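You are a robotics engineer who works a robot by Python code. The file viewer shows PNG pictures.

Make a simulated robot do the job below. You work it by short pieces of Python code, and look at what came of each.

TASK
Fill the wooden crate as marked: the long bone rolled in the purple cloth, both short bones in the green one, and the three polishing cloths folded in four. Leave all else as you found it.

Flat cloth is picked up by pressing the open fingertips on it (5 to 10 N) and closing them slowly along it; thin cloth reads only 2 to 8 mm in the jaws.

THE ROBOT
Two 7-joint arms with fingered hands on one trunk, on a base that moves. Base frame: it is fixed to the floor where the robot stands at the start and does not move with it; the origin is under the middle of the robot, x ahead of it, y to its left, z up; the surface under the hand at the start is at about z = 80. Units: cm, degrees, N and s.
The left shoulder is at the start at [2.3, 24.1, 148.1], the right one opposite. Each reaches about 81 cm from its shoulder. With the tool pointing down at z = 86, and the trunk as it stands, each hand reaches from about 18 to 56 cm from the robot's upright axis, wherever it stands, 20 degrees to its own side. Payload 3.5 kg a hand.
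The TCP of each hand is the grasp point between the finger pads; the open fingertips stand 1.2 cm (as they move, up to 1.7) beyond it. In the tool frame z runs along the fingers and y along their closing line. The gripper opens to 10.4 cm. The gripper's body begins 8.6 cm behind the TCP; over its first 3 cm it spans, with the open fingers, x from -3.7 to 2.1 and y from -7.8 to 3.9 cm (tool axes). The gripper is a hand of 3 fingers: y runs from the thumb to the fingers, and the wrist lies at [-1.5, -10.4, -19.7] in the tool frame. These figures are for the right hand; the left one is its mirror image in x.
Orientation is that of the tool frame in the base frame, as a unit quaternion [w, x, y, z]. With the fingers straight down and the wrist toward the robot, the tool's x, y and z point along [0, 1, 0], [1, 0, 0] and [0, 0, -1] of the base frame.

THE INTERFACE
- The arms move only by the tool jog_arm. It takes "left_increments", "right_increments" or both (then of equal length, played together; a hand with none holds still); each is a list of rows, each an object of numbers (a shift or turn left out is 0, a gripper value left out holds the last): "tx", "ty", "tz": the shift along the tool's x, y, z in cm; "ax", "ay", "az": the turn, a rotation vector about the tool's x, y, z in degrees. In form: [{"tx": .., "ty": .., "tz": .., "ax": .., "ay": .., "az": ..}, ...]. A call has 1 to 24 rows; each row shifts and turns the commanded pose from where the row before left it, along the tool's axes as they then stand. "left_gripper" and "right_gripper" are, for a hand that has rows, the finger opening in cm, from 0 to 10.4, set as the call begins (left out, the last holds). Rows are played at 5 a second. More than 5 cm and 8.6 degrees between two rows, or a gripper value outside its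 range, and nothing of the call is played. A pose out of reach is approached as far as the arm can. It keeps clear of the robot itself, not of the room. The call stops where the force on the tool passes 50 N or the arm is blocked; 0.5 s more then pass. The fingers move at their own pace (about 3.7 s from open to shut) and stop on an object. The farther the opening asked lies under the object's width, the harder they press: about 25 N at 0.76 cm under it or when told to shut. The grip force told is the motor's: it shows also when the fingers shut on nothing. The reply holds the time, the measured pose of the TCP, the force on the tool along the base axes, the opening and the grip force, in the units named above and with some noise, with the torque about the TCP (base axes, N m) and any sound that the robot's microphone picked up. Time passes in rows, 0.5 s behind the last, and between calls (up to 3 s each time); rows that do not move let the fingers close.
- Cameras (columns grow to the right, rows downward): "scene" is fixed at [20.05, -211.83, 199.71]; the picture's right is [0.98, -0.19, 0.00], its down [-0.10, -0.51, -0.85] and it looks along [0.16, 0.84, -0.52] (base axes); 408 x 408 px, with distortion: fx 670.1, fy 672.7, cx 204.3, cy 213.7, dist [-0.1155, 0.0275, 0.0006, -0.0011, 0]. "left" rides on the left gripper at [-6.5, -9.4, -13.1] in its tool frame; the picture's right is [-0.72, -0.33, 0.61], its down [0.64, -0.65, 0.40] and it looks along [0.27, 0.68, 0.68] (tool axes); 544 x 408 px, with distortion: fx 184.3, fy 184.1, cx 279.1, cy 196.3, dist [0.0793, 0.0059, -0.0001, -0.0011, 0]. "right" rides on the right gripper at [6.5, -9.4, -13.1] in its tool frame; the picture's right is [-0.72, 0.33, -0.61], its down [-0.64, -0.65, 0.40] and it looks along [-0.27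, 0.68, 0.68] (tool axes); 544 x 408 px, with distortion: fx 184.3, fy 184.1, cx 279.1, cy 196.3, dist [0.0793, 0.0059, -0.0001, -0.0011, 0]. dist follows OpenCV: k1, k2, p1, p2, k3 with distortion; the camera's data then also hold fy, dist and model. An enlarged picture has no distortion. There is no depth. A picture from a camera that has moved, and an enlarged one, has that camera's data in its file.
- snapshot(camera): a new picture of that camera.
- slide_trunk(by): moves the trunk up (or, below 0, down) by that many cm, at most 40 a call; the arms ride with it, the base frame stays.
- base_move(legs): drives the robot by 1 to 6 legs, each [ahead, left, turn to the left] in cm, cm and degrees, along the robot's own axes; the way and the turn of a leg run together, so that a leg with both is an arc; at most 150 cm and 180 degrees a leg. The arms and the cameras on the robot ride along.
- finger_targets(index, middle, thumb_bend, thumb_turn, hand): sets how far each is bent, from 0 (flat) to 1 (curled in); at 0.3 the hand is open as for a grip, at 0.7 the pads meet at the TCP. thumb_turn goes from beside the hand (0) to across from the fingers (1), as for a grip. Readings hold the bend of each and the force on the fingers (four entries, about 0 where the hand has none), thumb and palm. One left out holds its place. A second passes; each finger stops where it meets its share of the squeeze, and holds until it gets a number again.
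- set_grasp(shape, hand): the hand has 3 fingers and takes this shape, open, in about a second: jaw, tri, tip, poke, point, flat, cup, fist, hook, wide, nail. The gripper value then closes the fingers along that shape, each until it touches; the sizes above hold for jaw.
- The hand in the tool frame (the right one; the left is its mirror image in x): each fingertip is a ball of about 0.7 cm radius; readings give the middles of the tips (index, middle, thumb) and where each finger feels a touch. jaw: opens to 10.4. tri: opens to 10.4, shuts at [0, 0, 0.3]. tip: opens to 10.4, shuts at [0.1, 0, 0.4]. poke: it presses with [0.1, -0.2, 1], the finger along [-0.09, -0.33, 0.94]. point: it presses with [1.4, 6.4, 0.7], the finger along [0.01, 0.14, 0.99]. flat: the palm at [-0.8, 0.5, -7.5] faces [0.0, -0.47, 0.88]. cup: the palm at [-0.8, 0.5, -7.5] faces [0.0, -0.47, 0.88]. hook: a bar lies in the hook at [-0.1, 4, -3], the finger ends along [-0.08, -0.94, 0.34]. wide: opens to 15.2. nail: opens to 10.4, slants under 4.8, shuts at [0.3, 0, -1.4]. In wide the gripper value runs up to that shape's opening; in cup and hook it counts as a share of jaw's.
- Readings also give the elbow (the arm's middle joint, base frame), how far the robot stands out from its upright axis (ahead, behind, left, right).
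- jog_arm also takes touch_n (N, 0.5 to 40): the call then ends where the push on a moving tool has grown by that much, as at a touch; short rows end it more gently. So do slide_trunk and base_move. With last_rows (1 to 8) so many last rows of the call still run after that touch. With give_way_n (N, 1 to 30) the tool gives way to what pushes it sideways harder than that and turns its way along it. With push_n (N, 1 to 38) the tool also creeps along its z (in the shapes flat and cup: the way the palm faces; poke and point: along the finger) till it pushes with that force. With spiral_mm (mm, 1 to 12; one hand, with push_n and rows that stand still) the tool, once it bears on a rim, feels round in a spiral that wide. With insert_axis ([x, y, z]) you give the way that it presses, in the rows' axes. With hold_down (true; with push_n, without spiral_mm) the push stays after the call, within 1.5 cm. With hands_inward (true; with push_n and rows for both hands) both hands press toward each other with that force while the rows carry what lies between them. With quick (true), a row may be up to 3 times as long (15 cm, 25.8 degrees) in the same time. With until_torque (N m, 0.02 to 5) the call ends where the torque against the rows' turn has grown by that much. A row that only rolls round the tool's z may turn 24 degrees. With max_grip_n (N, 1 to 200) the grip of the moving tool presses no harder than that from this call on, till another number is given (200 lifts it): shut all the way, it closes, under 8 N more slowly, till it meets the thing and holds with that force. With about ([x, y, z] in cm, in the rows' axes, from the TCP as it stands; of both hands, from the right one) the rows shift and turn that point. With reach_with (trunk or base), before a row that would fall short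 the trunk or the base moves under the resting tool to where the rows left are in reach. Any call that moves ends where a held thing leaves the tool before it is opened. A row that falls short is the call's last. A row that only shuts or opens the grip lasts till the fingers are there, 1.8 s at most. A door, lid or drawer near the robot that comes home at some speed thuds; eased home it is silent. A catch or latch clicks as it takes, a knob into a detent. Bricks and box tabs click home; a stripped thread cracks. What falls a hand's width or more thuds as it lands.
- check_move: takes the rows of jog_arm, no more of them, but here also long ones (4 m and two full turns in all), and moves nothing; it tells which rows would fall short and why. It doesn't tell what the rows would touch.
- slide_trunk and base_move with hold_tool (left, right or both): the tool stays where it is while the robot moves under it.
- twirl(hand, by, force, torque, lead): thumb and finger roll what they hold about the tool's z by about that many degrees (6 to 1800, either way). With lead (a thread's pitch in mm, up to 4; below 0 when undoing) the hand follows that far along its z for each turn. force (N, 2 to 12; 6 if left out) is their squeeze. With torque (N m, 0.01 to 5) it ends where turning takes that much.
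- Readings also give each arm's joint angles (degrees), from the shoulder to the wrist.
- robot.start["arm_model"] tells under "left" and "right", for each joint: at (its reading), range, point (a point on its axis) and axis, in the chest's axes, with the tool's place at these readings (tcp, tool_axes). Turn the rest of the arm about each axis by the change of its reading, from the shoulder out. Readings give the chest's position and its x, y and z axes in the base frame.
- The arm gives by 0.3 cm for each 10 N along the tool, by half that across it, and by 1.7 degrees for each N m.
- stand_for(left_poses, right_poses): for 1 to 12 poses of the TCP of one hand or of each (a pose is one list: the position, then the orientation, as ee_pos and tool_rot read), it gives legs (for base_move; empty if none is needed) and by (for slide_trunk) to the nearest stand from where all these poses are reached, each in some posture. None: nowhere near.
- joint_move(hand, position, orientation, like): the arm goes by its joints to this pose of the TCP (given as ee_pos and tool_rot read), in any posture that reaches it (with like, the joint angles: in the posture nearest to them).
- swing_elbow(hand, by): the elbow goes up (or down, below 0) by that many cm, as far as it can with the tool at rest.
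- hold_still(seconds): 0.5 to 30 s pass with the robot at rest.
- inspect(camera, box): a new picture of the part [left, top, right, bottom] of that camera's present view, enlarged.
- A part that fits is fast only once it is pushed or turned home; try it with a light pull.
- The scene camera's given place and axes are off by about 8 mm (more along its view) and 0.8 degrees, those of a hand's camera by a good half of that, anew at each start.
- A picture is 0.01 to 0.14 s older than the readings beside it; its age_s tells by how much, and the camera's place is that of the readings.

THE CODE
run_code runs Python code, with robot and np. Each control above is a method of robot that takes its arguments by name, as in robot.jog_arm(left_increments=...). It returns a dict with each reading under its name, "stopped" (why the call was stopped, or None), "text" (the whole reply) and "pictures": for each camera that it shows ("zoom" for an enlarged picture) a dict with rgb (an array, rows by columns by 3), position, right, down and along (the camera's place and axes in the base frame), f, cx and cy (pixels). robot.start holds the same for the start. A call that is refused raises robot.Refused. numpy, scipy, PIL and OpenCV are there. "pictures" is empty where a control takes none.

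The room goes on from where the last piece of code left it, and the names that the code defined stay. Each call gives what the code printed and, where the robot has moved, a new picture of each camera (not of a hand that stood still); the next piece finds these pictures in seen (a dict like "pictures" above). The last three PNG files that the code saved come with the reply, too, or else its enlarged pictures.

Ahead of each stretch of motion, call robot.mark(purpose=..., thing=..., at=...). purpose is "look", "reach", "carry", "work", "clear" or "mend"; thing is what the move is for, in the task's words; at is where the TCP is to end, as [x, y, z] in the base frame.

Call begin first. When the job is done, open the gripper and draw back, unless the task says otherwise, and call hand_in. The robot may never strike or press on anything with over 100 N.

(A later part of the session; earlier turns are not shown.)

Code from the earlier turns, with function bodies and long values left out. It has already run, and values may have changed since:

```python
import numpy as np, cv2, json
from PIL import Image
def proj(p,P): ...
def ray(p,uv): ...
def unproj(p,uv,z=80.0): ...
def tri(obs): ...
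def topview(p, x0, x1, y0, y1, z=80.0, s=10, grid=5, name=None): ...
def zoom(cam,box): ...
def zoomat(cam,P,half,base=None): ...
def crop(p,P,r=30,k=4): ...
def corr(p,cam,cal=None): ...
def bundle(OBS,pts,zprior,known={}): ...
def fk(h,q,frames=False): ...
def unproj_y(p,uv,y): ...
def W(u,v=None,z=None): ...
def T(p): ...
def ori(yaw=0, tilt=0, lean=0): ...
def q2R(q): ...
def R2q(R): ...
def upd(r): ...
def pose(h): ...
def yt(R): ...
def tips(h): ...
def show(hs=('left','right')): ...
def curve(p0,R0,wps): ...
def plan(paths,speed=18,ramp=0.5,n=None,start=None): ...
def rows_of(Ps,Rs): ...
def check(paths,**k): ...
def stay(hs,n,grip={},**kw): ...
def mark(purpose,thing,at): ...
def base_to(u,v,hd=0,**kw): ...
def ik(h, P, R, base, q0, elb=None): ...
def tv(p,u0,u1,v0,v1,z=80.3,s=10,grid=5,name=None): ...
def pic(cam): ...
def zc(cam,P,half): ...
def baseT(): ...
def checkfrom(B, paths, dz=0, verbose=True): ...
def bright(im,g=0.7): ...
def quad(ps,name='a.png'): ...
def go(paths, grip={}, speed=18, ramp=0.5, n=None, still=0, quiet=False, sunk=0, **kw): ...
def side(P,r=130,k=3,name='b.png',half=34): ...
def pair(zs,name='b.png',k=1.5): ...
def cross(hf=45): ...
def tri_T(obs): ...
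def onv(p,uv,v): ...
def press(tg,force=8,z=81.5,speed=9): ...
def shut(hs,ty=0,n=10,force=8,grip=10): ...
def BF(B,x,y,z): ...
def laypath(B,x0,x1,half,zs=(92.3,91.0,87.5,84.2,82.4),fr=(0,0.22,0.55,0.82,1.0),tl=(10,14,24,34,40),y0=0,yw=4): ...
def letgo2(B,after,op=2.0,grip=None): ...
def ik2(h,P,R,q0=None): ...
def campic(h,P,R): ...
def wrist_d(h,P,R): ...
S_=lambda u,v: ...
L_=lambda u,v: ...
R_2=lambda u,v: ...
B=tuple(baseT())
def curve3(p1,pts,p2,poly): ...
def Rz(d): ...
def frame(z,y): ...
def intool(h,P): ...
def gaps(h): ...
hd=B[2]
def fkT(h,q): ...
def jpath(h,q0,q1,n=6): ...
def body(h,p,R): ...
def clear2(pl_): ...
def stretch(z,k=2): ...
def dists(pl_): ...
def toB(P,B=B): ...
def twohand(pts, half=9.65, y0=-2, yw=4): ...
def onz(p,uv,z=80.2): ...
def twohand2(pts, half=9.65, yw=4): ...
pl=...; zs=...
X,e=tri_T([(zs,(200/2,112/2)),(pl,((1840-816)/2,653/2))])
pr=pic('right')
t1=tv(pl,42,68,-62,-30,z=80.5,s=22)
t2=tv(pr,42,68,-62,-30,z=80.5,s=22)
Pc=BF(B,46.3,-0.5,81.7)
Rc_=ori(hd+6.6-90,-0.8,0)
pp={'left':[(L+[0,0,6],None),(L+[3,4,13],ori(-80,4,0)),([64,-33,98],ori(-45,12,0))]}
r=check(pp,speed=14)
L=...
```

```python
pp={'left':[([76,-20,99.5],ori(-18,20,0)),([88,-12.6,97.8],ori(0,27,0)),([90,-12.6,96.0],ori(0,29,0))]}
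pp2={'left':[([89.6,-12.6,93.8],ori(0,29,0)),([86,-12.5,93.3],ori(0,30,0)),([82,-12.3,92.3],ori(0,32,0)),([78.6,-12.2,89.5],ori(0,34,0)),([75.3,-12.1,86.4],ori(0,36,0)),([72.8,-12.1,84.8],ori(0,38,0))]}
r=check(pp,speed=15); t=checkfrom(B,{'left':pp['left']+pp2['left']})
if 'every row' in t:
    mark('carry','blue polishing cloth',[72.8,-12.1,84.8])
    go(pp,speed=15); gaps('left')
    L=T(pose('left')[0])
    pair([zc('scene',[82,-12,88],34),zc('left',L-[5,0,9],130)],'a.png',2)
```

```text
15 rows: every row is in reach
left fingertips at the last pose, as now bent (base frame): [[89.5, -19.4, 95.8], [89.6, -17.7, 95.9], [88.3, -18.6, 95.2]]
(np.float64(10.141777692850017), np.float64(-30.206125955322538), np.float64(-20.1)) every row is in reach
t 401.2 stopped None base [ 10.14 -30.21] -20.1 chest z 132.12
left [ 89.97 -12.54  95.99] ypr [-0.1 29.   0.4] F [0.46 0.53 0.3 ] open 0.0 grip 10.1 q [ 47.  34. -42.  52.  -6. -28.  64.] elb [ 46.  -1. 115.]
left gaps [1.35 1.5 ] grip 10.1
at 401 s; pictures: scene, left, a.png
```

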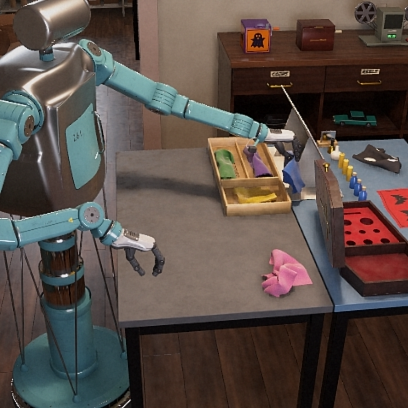

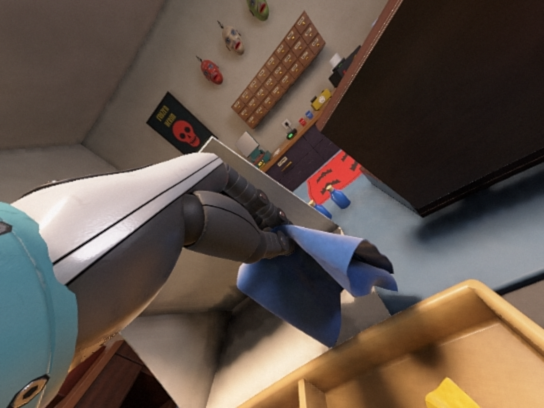

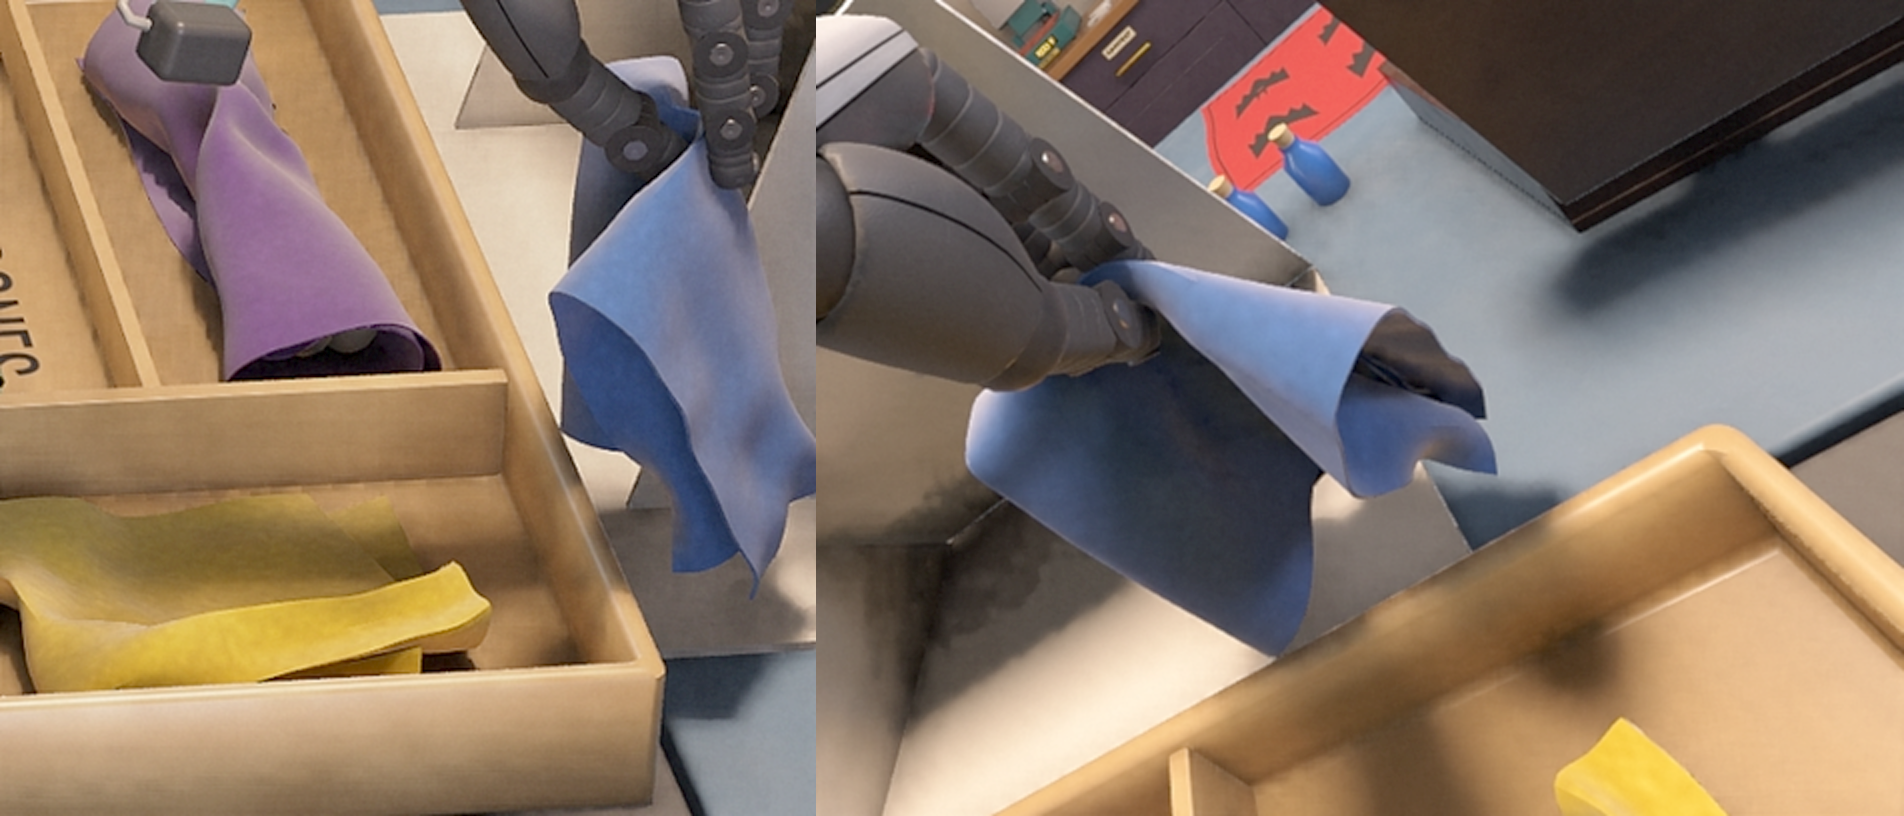

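```python
zs=zc('scene',[82,-12,88],34); zl=zc('left',L-[5,0,9],130)
for nm,a,b in (('nearL',(562/2,430/2),((1280-816)/2,655/2)),('R1',(672/2,570/2),((1495-816)/2,472/2)),('R2',(754/2,598/2),((1486-816)/2,418/2)),('yel',(457/2,563/2),((1621-816)/2,719/2))):
    X,e=tri_T([(zs,a),(zl,b)]); print(nm,X.round(2),np.round(e,1).tolist())
```

```text
nearL [87.45 -8.15 84.9 ] [[-1.0, 0.8], [-1.0, -1.4]]
R1 [ 88.9  -16.32  84.8 ] [[-0.2, 0.1], [-0.3, -0.2]]
R2 [ 91.19 -16.88  84.01] [[-0.9, 0.7], [-1.1, -0.9]]
yel [ 82.9  -15.76  85.18] [[2.7, -1.3], [3.6, 5.3]]
at 402 s; pictures: 980_zoom.png, 982_zoom.png
```

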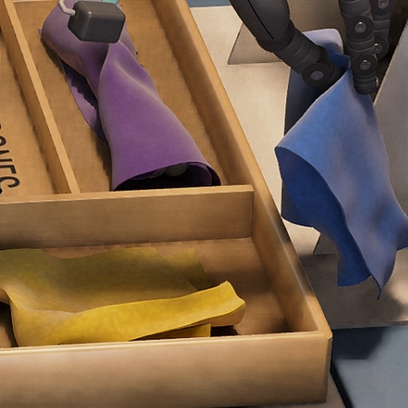

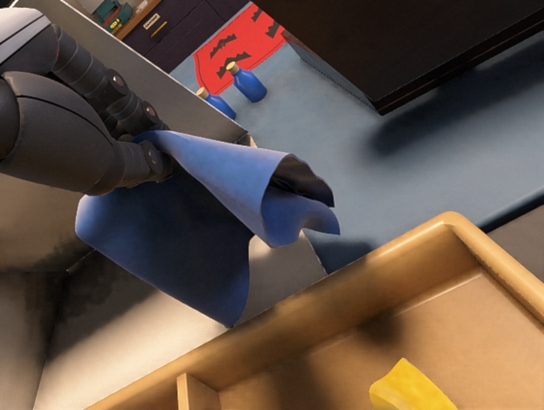

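```python
zs=zc('scene',[77,-13,82.5],24); pl=pic('left'); pr=pic('right')
Image.fromarray(bright(cv2.resize(zs['rgb'],None,fx=3,fy=3,interpolation=cv2.INTER_CUBIC))[250:1000]).save('a.png')
print(proj(pr,W([78,-15,84])),proj(pl,W([82,-15,84])))
zl=zc('left',[83,-15,84],70); pair([zl,pr],'b.png',1.6)
```

```text
[ -63.63 -168.94] [465.04 422.37]
at 402 s; pictures: a.png, b.png
```

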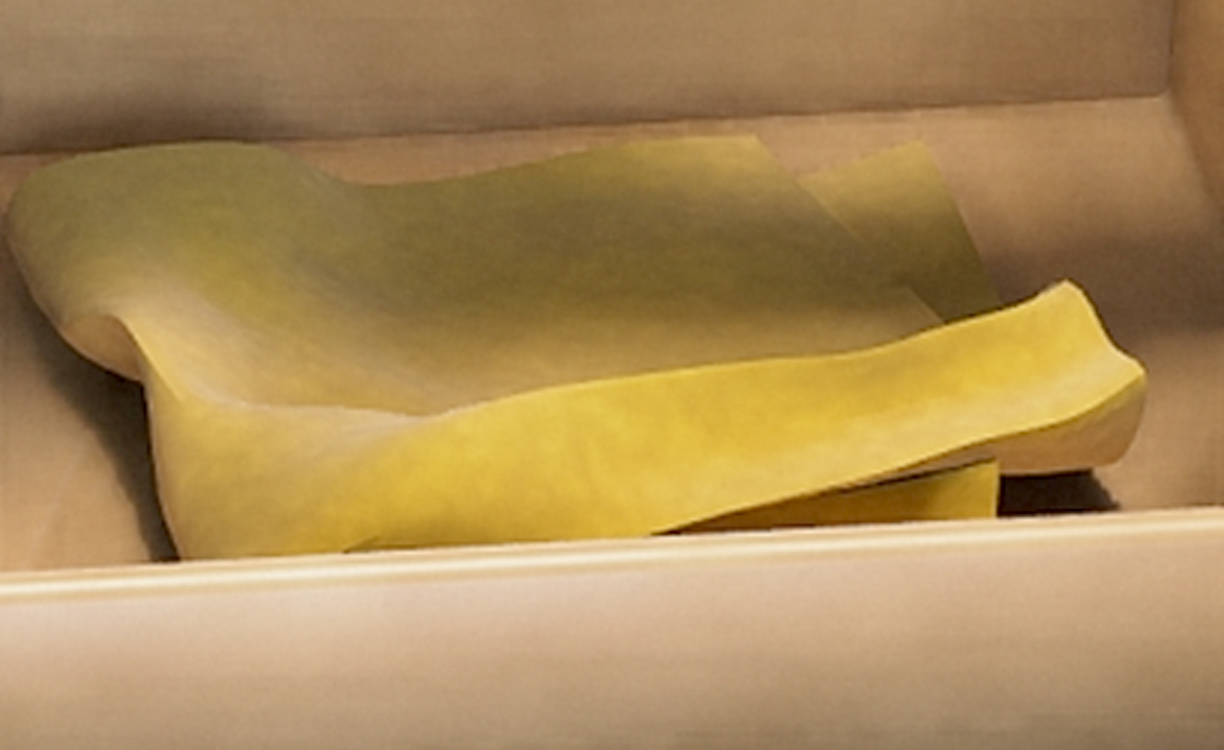

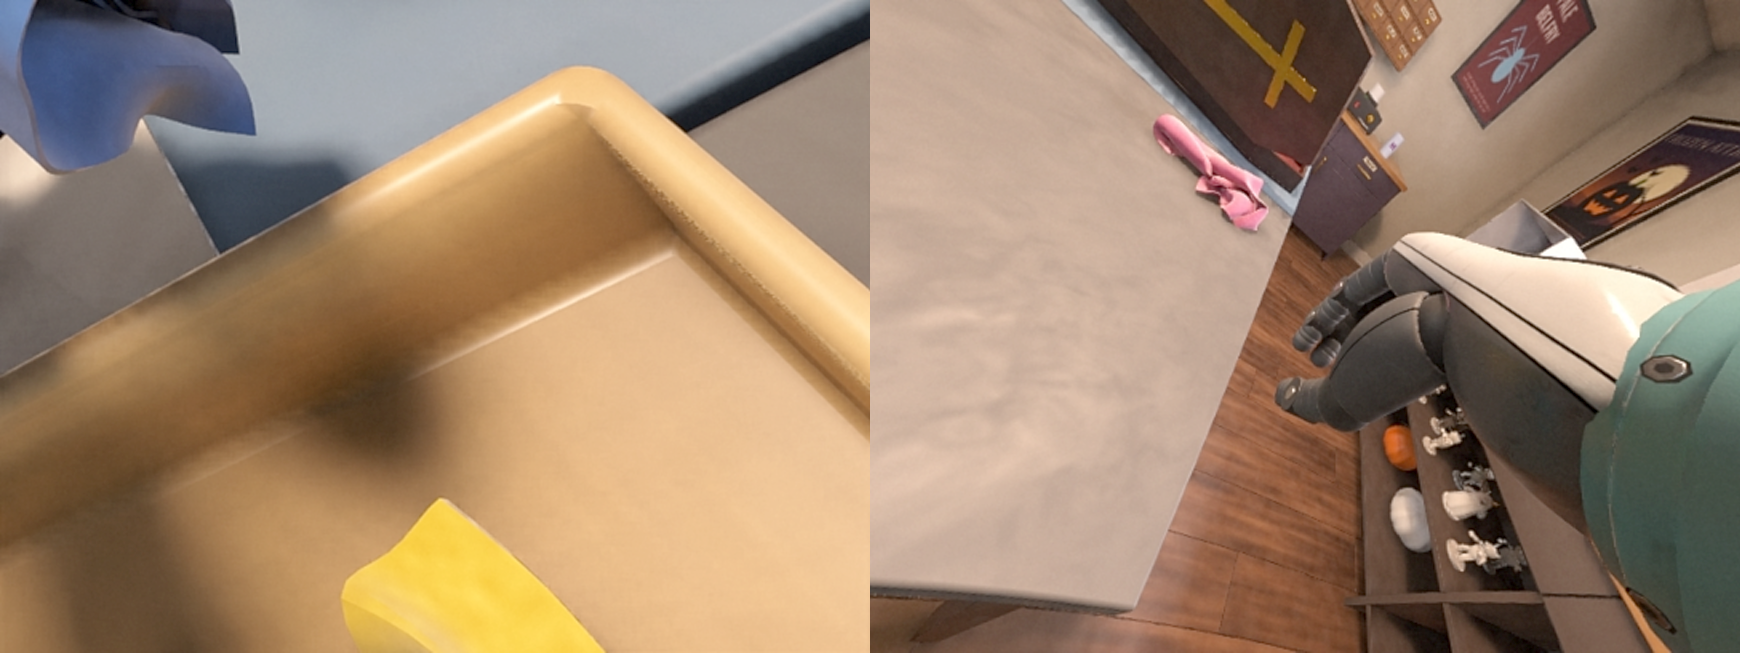

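```python
for nm,a,b in (('ridge',(1068/3,(281+250)/3),(343/1.6,597/1.6)),('corner',(1145/3,(370+250)/3),(442/1.6,499/1.6))):
    X,e=tri_T([(zs,a),(zl,b)]); print(nm,X.round(2),np.round(e,1).tolist())
for a in ((757,137),(922,141),(997,461),(10,215),(240,143)): print(a,onz(zs,(a[0]/3,(a[1]+250)/3),81.2).round(1))
```

```text
ridge [ 83.16 -13.61  83.9 ] [[-0.3, -0.0], [-0.7, -0.9]]
corner [ 83.84 -15.5   83.55] [[-0.4, 0.0], [-0.9, -1.1]]
(757, 137) [80.8 -4.6 81.2]
(922, 141) [83.1 -4.9 81.2]
(997, 461) [ 82.3 -13.7  81.2]
(10, 215) [70.  -5.6 81.2]
(240, 143) [73.5 -3.9 81.2]
at 402 s; pictures: none, as the robot has not moved
```

```python
pp2={'left':[([90.9,-12.6,95.3],ori(0,30,0)),([90.0,-12.6,93.9],ori(0,30,0)),([86,-12.5,93.4],ori(0,30,0)),([82,-12.3,92.4],ori(0,32,0)),([78.8,-12.1,89.7],ori(0,34,0)),([75.6,-11.9,86.7],ori(0,36,0)),([73.2,-11.9,84.9],ori(0,38,0))]}
r=check(pp2,speed=9)
if 'every row' in r['text']:
    mark('carry','blue polishing cloth',[73.2,-11.9,84.9])
    go(pp2,speed=9); gaps('left')
    L=T(pose('left')[0])
    pair([zc('scene',[78,-12,84],28),zc('left',L+[2,-2,-1],110)],'a.png',2)
```

```text
16 rows: every row is in reach
left fingertips at the last pose, as now bent (base frame): [[72.8, -17.7, 84.9], [72.9, -16.0, 84.9], [71.7, -16.8, 84.1]]
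t 405.5 stopped None base [ 10.14 -30.21] -20.1 chest z 132.06
left [ 73.17 -11.91  84.95] ypr [-0.1 37.6 -0.2] F [1.25 0.79 0.7 ] open 0.0 grip 9.9 q [  8.  32. -27.  78. -59. -35. 103.] elb [ 32.   4. 106.]
left gaps [1.35 1.5 ] grip 9.9
at 406 s; pictures: scene, left, a.png
```

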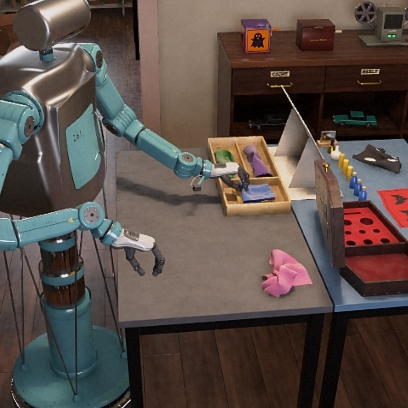

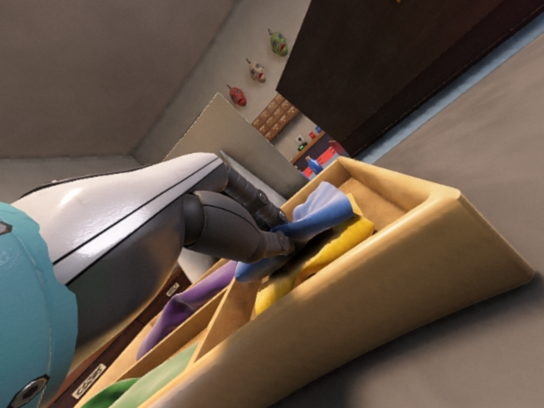

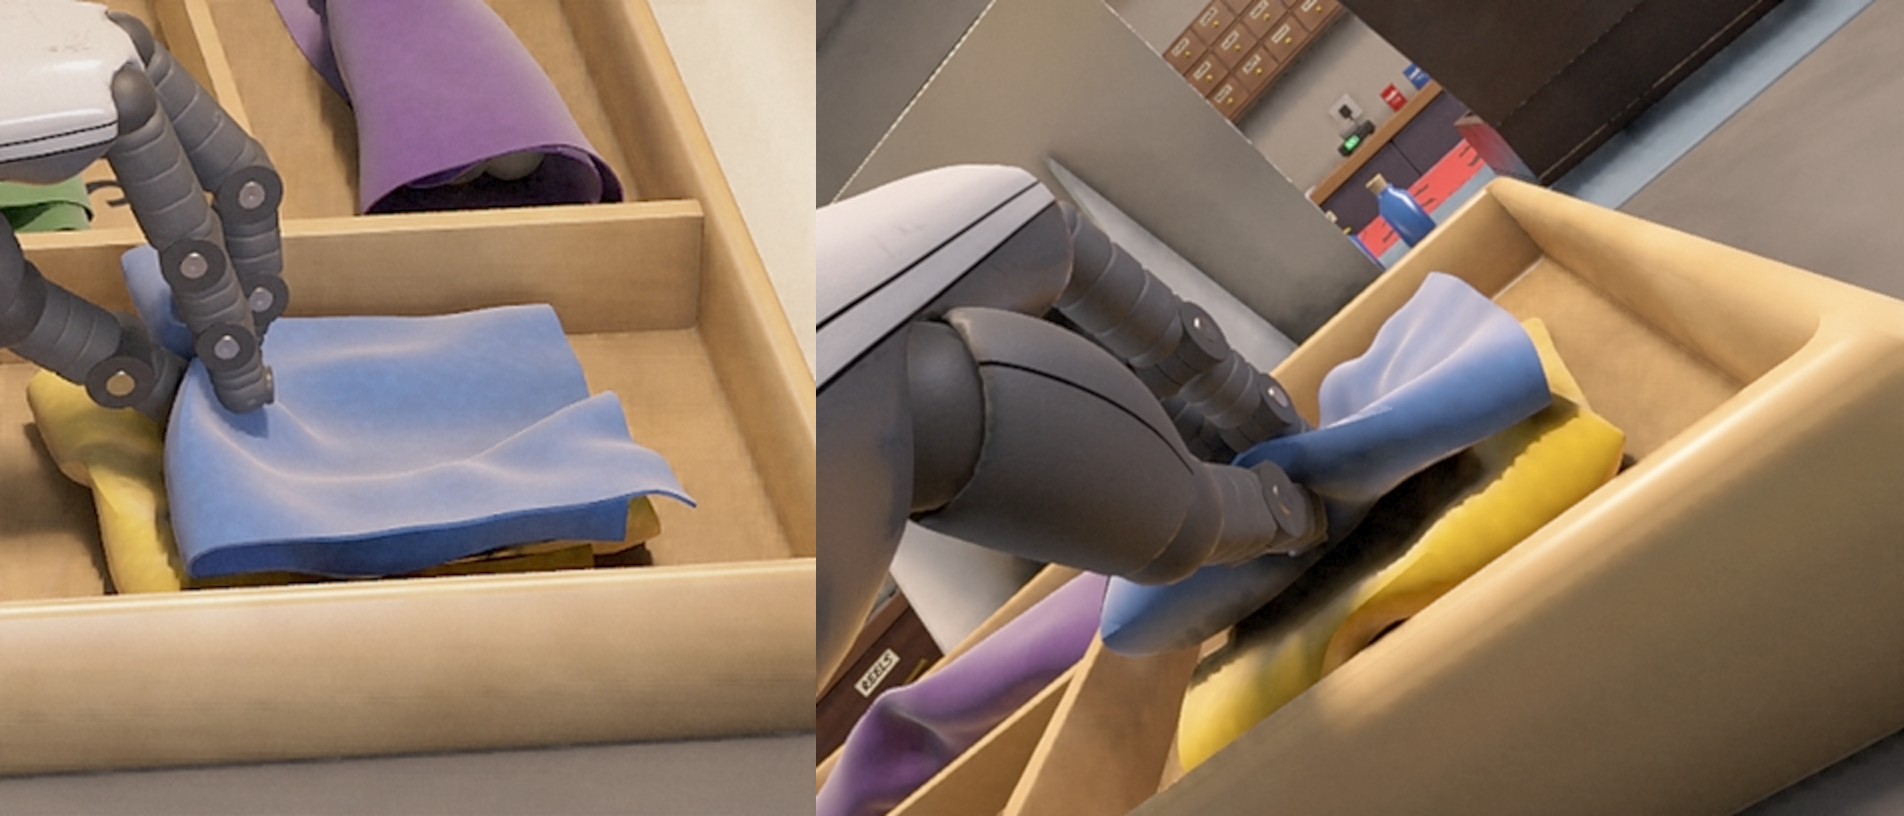

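```python
Cp=np.array([77,-56,82.])
zs=zc('scene',Cp,30); zr=zc('right',Cp,42)
pair([zs,zr],'a.png',2)
```

```text
at 406 s; pictures: a.png
```

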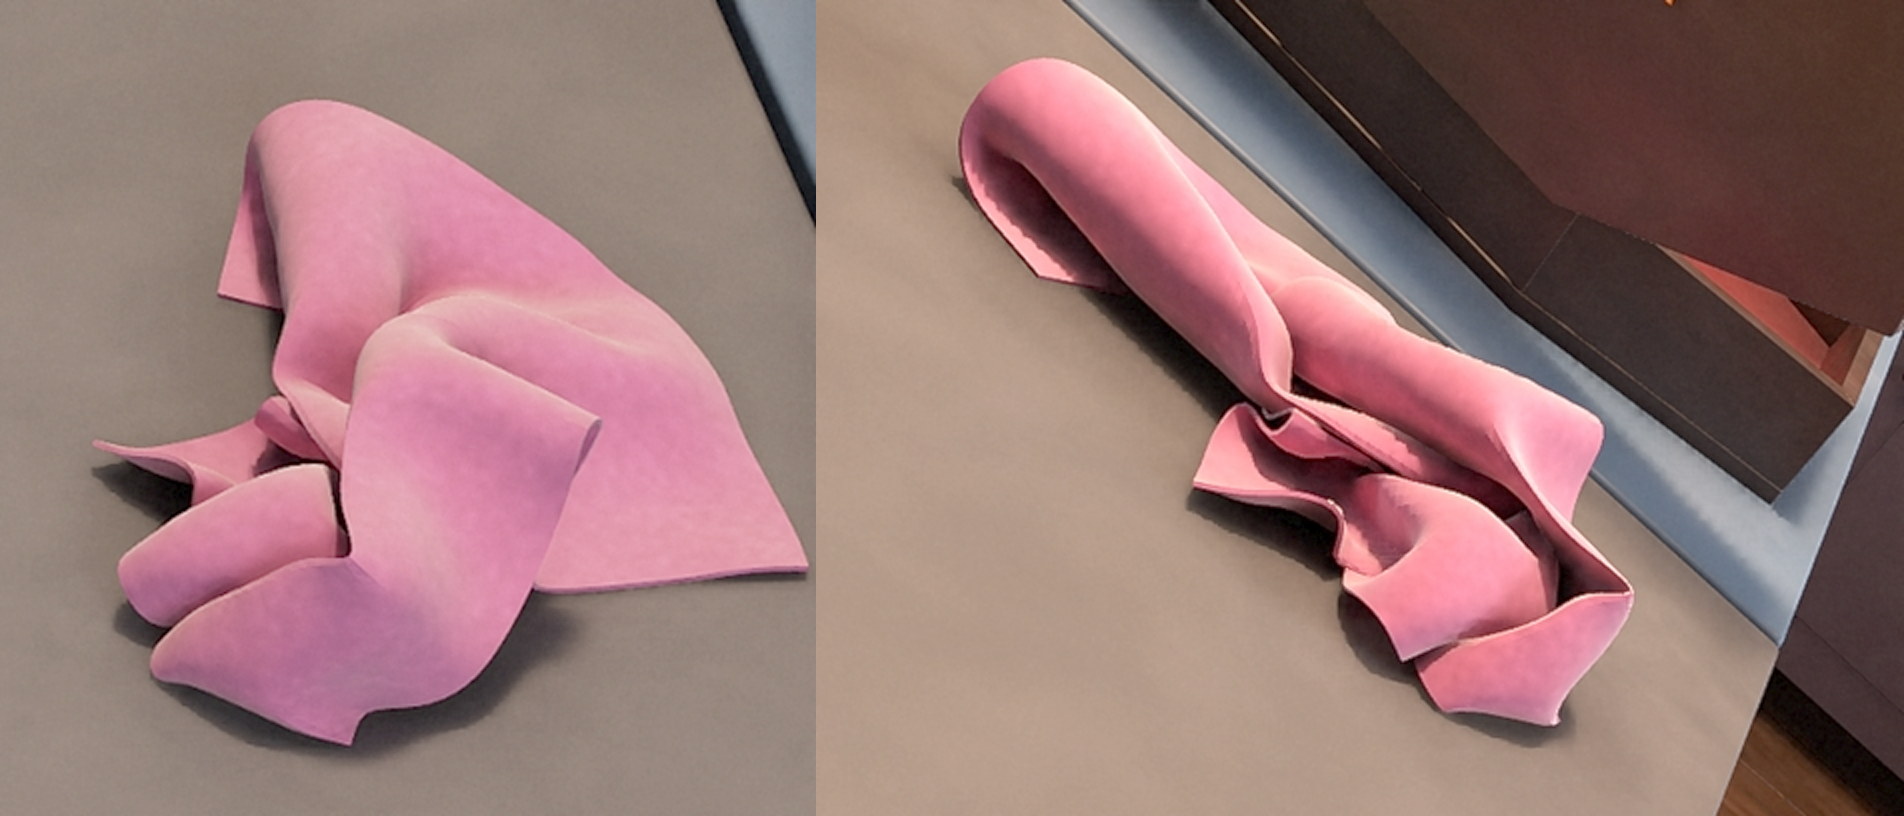

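```python
def two(a,b): return tri_T([(zs,(a[0]/2,a[1]/2)),(zr,((b[0]-816)/2,b[1]/2))])
for nm,a,b in (('1',(219,295),(1037,277)),('3',(94,442),(1195,487)),('4',(349,745),(1553,725)),('5',(600,420),(1600,425)),('6',(350,557),(1632,595)),('7',(165,627),(1402,661)),('8',(155,677),(1445,712)),('3b',(270,398),(1240,405)),('3c',(192,470),(1340,508)),('3d',(195,503),(1340,560))):
    X,e=two(a,b); print(nm,X.round(2),np.round(e,1).tolist())
print(onz(zs,(807/2,572/2),80.3))
z1=zc('scene',[73,-58,82],16); z2=zc('right',[73,-58,82],22); pair([z1,z2],'a.png',2)
```

```text
1 [ 74.52 -49.01  80.13] [[0.2, -0.6], [0.0, 0.5]]
3 [ 70.52 -54.86  80.69] [[-0.1, 0.4], [0.0, -0.5]]
4 [ 74.04 -64.86  79.95] [[-0.5, 1.1], [0.1, -1.0]]
5 [ 79.88 -61.14  85.08] [[-0.6, 2.5], [0.2, -2.1]]
6 [ 73.91 -64.28  84.49] [[-0.2, 0.5], [0.1, -0.5]]
7 [ 70.94 -60.84  80.27] [[0.1, -0.2], [-0.0, 0.1]]
8 [ 70.42 -62.38  80.19] [[0.1, -0.3], [-0.0, 0.2]]
3b [ 74.54 -54.18  81.05] [[-0.1, 0.3], [0.0, -0.4]]
3c [ 72.08 -57.59  81.89] [[0.1, -0.3], [-0.0, 0.2]]
3d [ 71.99 -58.13  81.09] [[-2.1, 6.0], [0.5, -5.8]]
[ 84.97 -60.55  80.3 ]
at 406 s; pictures: a.png
```

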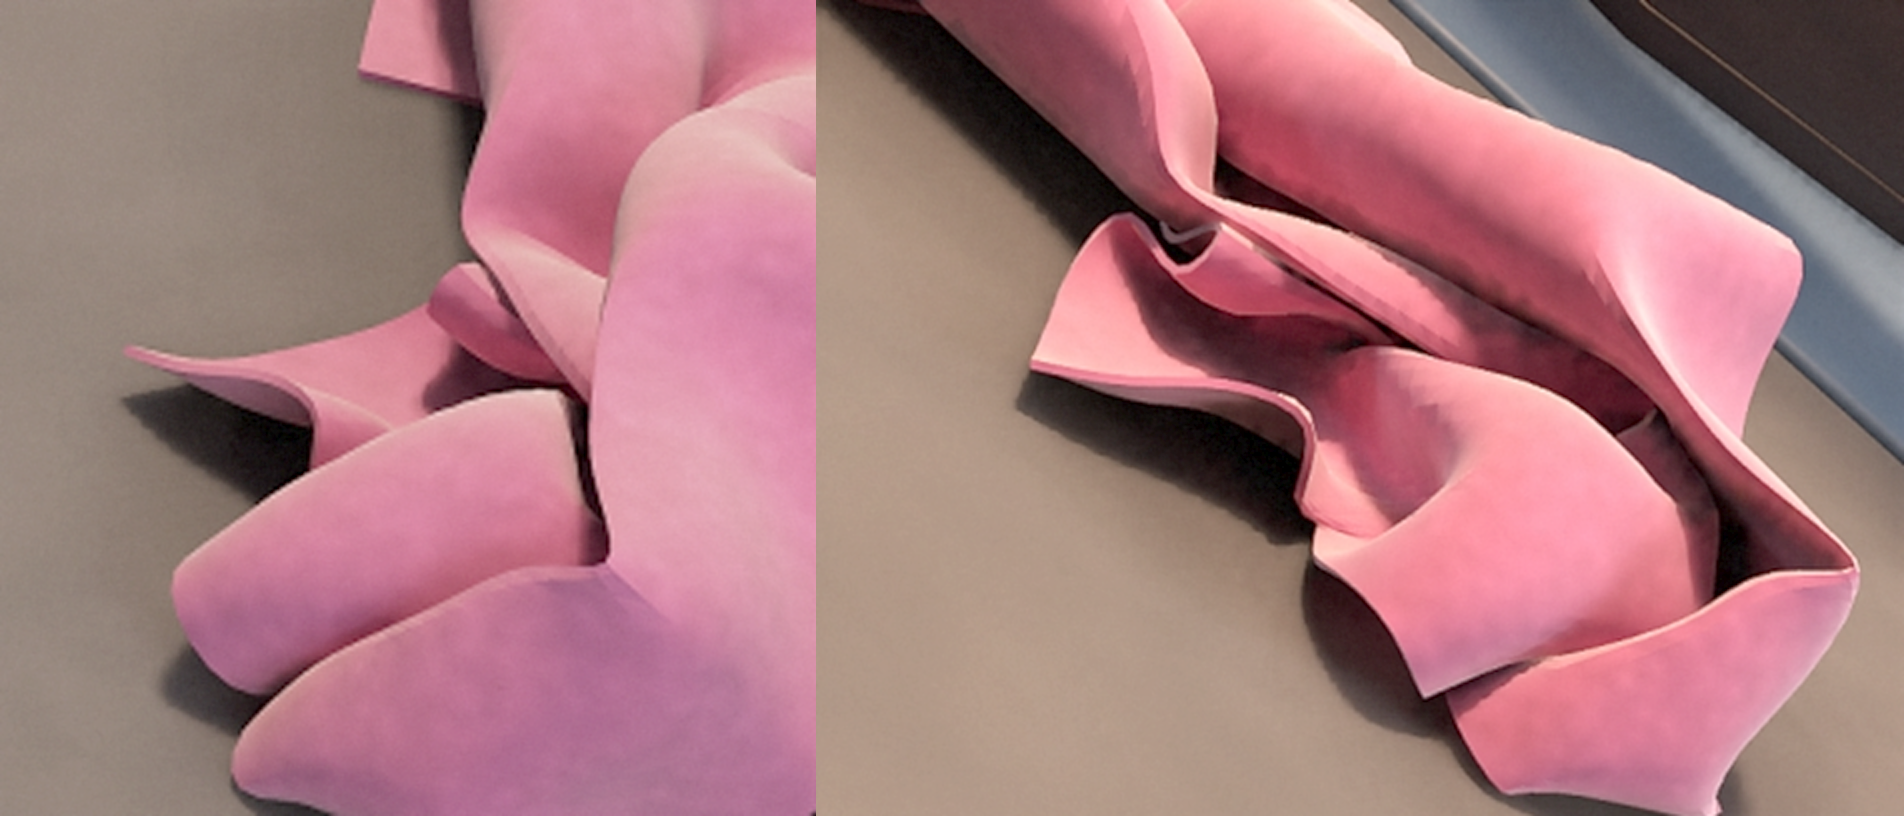

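```python
L=T(pose('left')[0])
pp={'left':[(L+[-2.3,0,2.0],None),(L+[-3.8,0,6.5],ori(0,32,0)),(BF(B,46,26,98),ori(hd+15,18,-20))]}
r=check(pp,speed=15)
if 'every row' in r['text']:
    mark('clear','blue polishing cloth',pp['left'][-1][0])
    go({'left':[(L+[-0.4,0,0.1],None)]},grip={'left':2.2},n=4,ramp=0,quiet=True)
    go(pp,speed=14)
    pair([zc('scene',[78,-12,84],28),zc('left',[78,-12,83],70)],'a.png',2)
```

```text
11 rows: every row is in reach
left fingertips at the last pose, as now bent (base frame): [[61.0, -26.8, 97.9], [61.4, -25.2, 97.3], [59.9, -25.8, 97.3]]
t 409.7 stopped None base [ 10.14 -30.21] -20.1 chest z 132.05
left [ 62.21 -21.62  98.03] ypr [ -5.1  18.3 -19.9] F [0.9  2.97 0.7 ] open 2.3 grip 0.0 q [  5.  53. -29. 124.   1. -50.  79.] elb [ 33.  12. 113.]
at 410 s; pictures: scene, left, a.png
```

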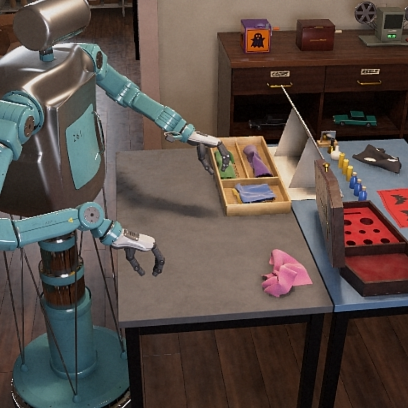

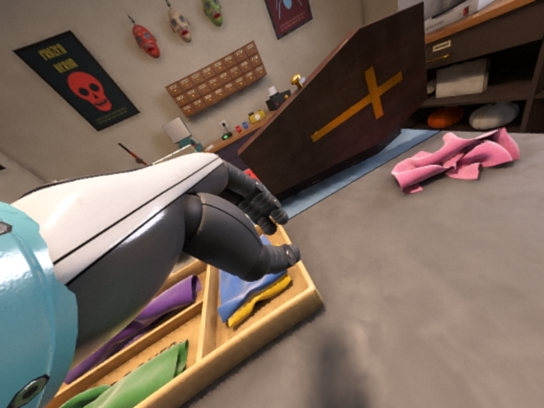

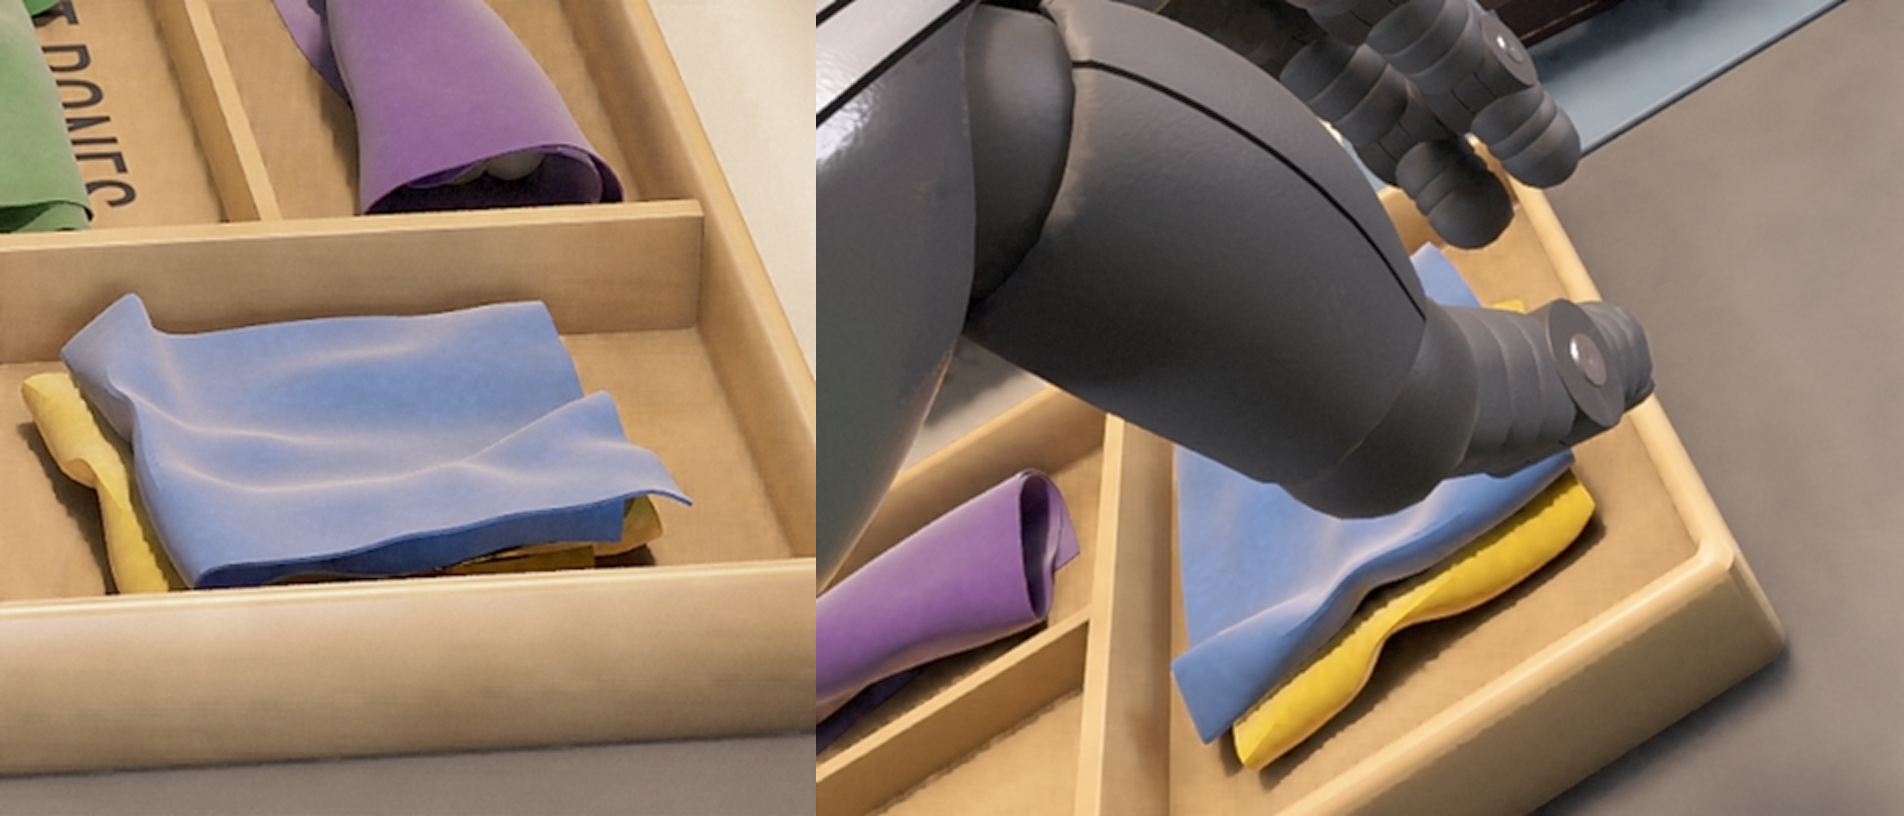

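```python
Rg=ori(12,44,0); Pg=np.array([72.6,-56.0,82.45])
for h_ in (8,12,15,18):
    t=checkfrom((B[0],B[1],h_),{'right':[(Pg+[-6,-1.3,4],ori(12,40,0)),(Pg,Rg)]})
for nm,a,b in (('lobe',(560,393),(1375,348)),('lobe2',(180,575),(1315,540)),('e1',(200,358),(1130,372)),('e2',(270,372),(1235,382)),('sm',(465,265),(1125,215))):
    X,e=tri_T([(z1,(a[0]/2,a[1]/2)),(z2,((b[0]-816)/2,b[1]/2))]); print(nm,X.round(2),np.round(e,1).tolist())
polyE=[((x-816)/2,y/2) for x,y in [(1032,362),(1100,373),(1170,382),(1235,382),(1285,394),(1308,420),(1308,460)]]
E=curve3(z1,[(126/2,350/2),(160/2,357/2),(200/2,363/2),(240/2,367/2),(280/2,380/2),(308/2,402/2)],z2,polyE)
```

```text
(np.float64(10.141777692850017), np.float64(-30.206125955322538), 8) every row is in reach
(np.float64(10.141777692850017), np.float64(-30.206125955322538), 12) every row is in reach
(np.float64(10.141777692850017), np.float64(-30.206125955322538), 15) every row is in reach
(np.float64(10.141777692850017), np.float64(-30.206125955322538), 18) every row is in reach
lobe [ 74.98 -57.62  81.78] [[0.1, -0.3], [-0.0, 0.2]]
lobe2 [ 70.5  -58.84  80.96] [[6.1, -16.9], [-1.3, 16.1]]
e1 [ 71.2  -55.7   81.16] [[0.1, -0.2], [0.0, 0.1]]
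e2 [ 71.79 -56.72  81.69] [[0.3, -0.8], [-0.0, 0.6]]
sm [ 74.63 -54.22  81.08] [[-0.1, 0.5], [0.0, -0.7]]
(63.0, 175.0) [ 69.83 -57.84  82.98] 0.2
(80.0, 178.5) [ 70.25 -57.77  82.8 ] 0.2
(100.0, 181.5) [ 71.23 -55.6   81.  ] 0.2
(120.0, 183.5) [ 71.52 -56.37  81.5 ] 0.2
(140.0, 190.0) [ 71.76 -57.37  82.05] 0.1
(154.0, 201.0) [ 72.72 -54.83  79.73] 0.1
at 410 s; pictures: scene
```

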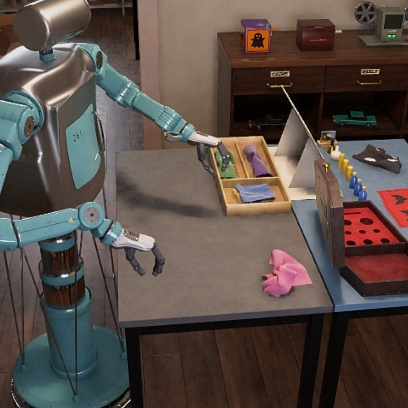

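```python
mark('reach','pink polishing cloth',Pg)
base_to(B[0],B[1],10)
pp={'right':[([60,-58,89],ori(14,32,0)),([66,-57.4,85],ori(12,43,0))]}
r=check(pp,speed=15)
if 'every row' in r['text']:
    go(pp,grip={'right':2.0},speed=15)
    z1=zc('scene',[71,-57,82],16); z2=zc('right',[71.5,-56.5,81.5],45); z3=zc('left',[71.5,-56.5,81.5],25)
    pair([z1,z2],'a.png',2); pair([z3,pic('right')],'b.png',1.6)
```

```text
t 411.7 stopped None base [  9.86 -29.86] 9.9 chest z 132.05
left [51.06  3.21 98.01] ypr [ 24.8  18.4 -19.9] F [-0.18  2.59  0.9 ] open 2.3 grip 0.0 q [  5.  53. -29. 124.   0. -50.  79.] elb [  9.  18. 113.]
right [ 53.3  -50.15  95.09] ypr [21.9 11.9 -0.3] F [-0.17  0.99  0.  ] open 2.09 grip 0.1 q [ -4.  61. -26. 129.  13. -48.  48.] elb [ 23. -78. 116.]
10 rows: every row is in reach
right fingertips at the last pose, as now bent (base frame): [[63.3, -61.0, 85.9], [63.5, -62.7, 85.9], [60.8, -62.0, 83.6]]
t 414.1 stopped None base [  9.86 -29.86] 9.9 chest z 132.05
right [ 65.99 -57.27  84.96] ypr [12.1 43.   0. ] F [ 2.12 -0.15  1.7 ] open 2.09 grip 0.0 q [ -2.  20.   1.  76. -25.  12.  45.] elb [ 20. -64. 104.]
at 414 s; pictures: scene, right, left, a.png, b.png
```

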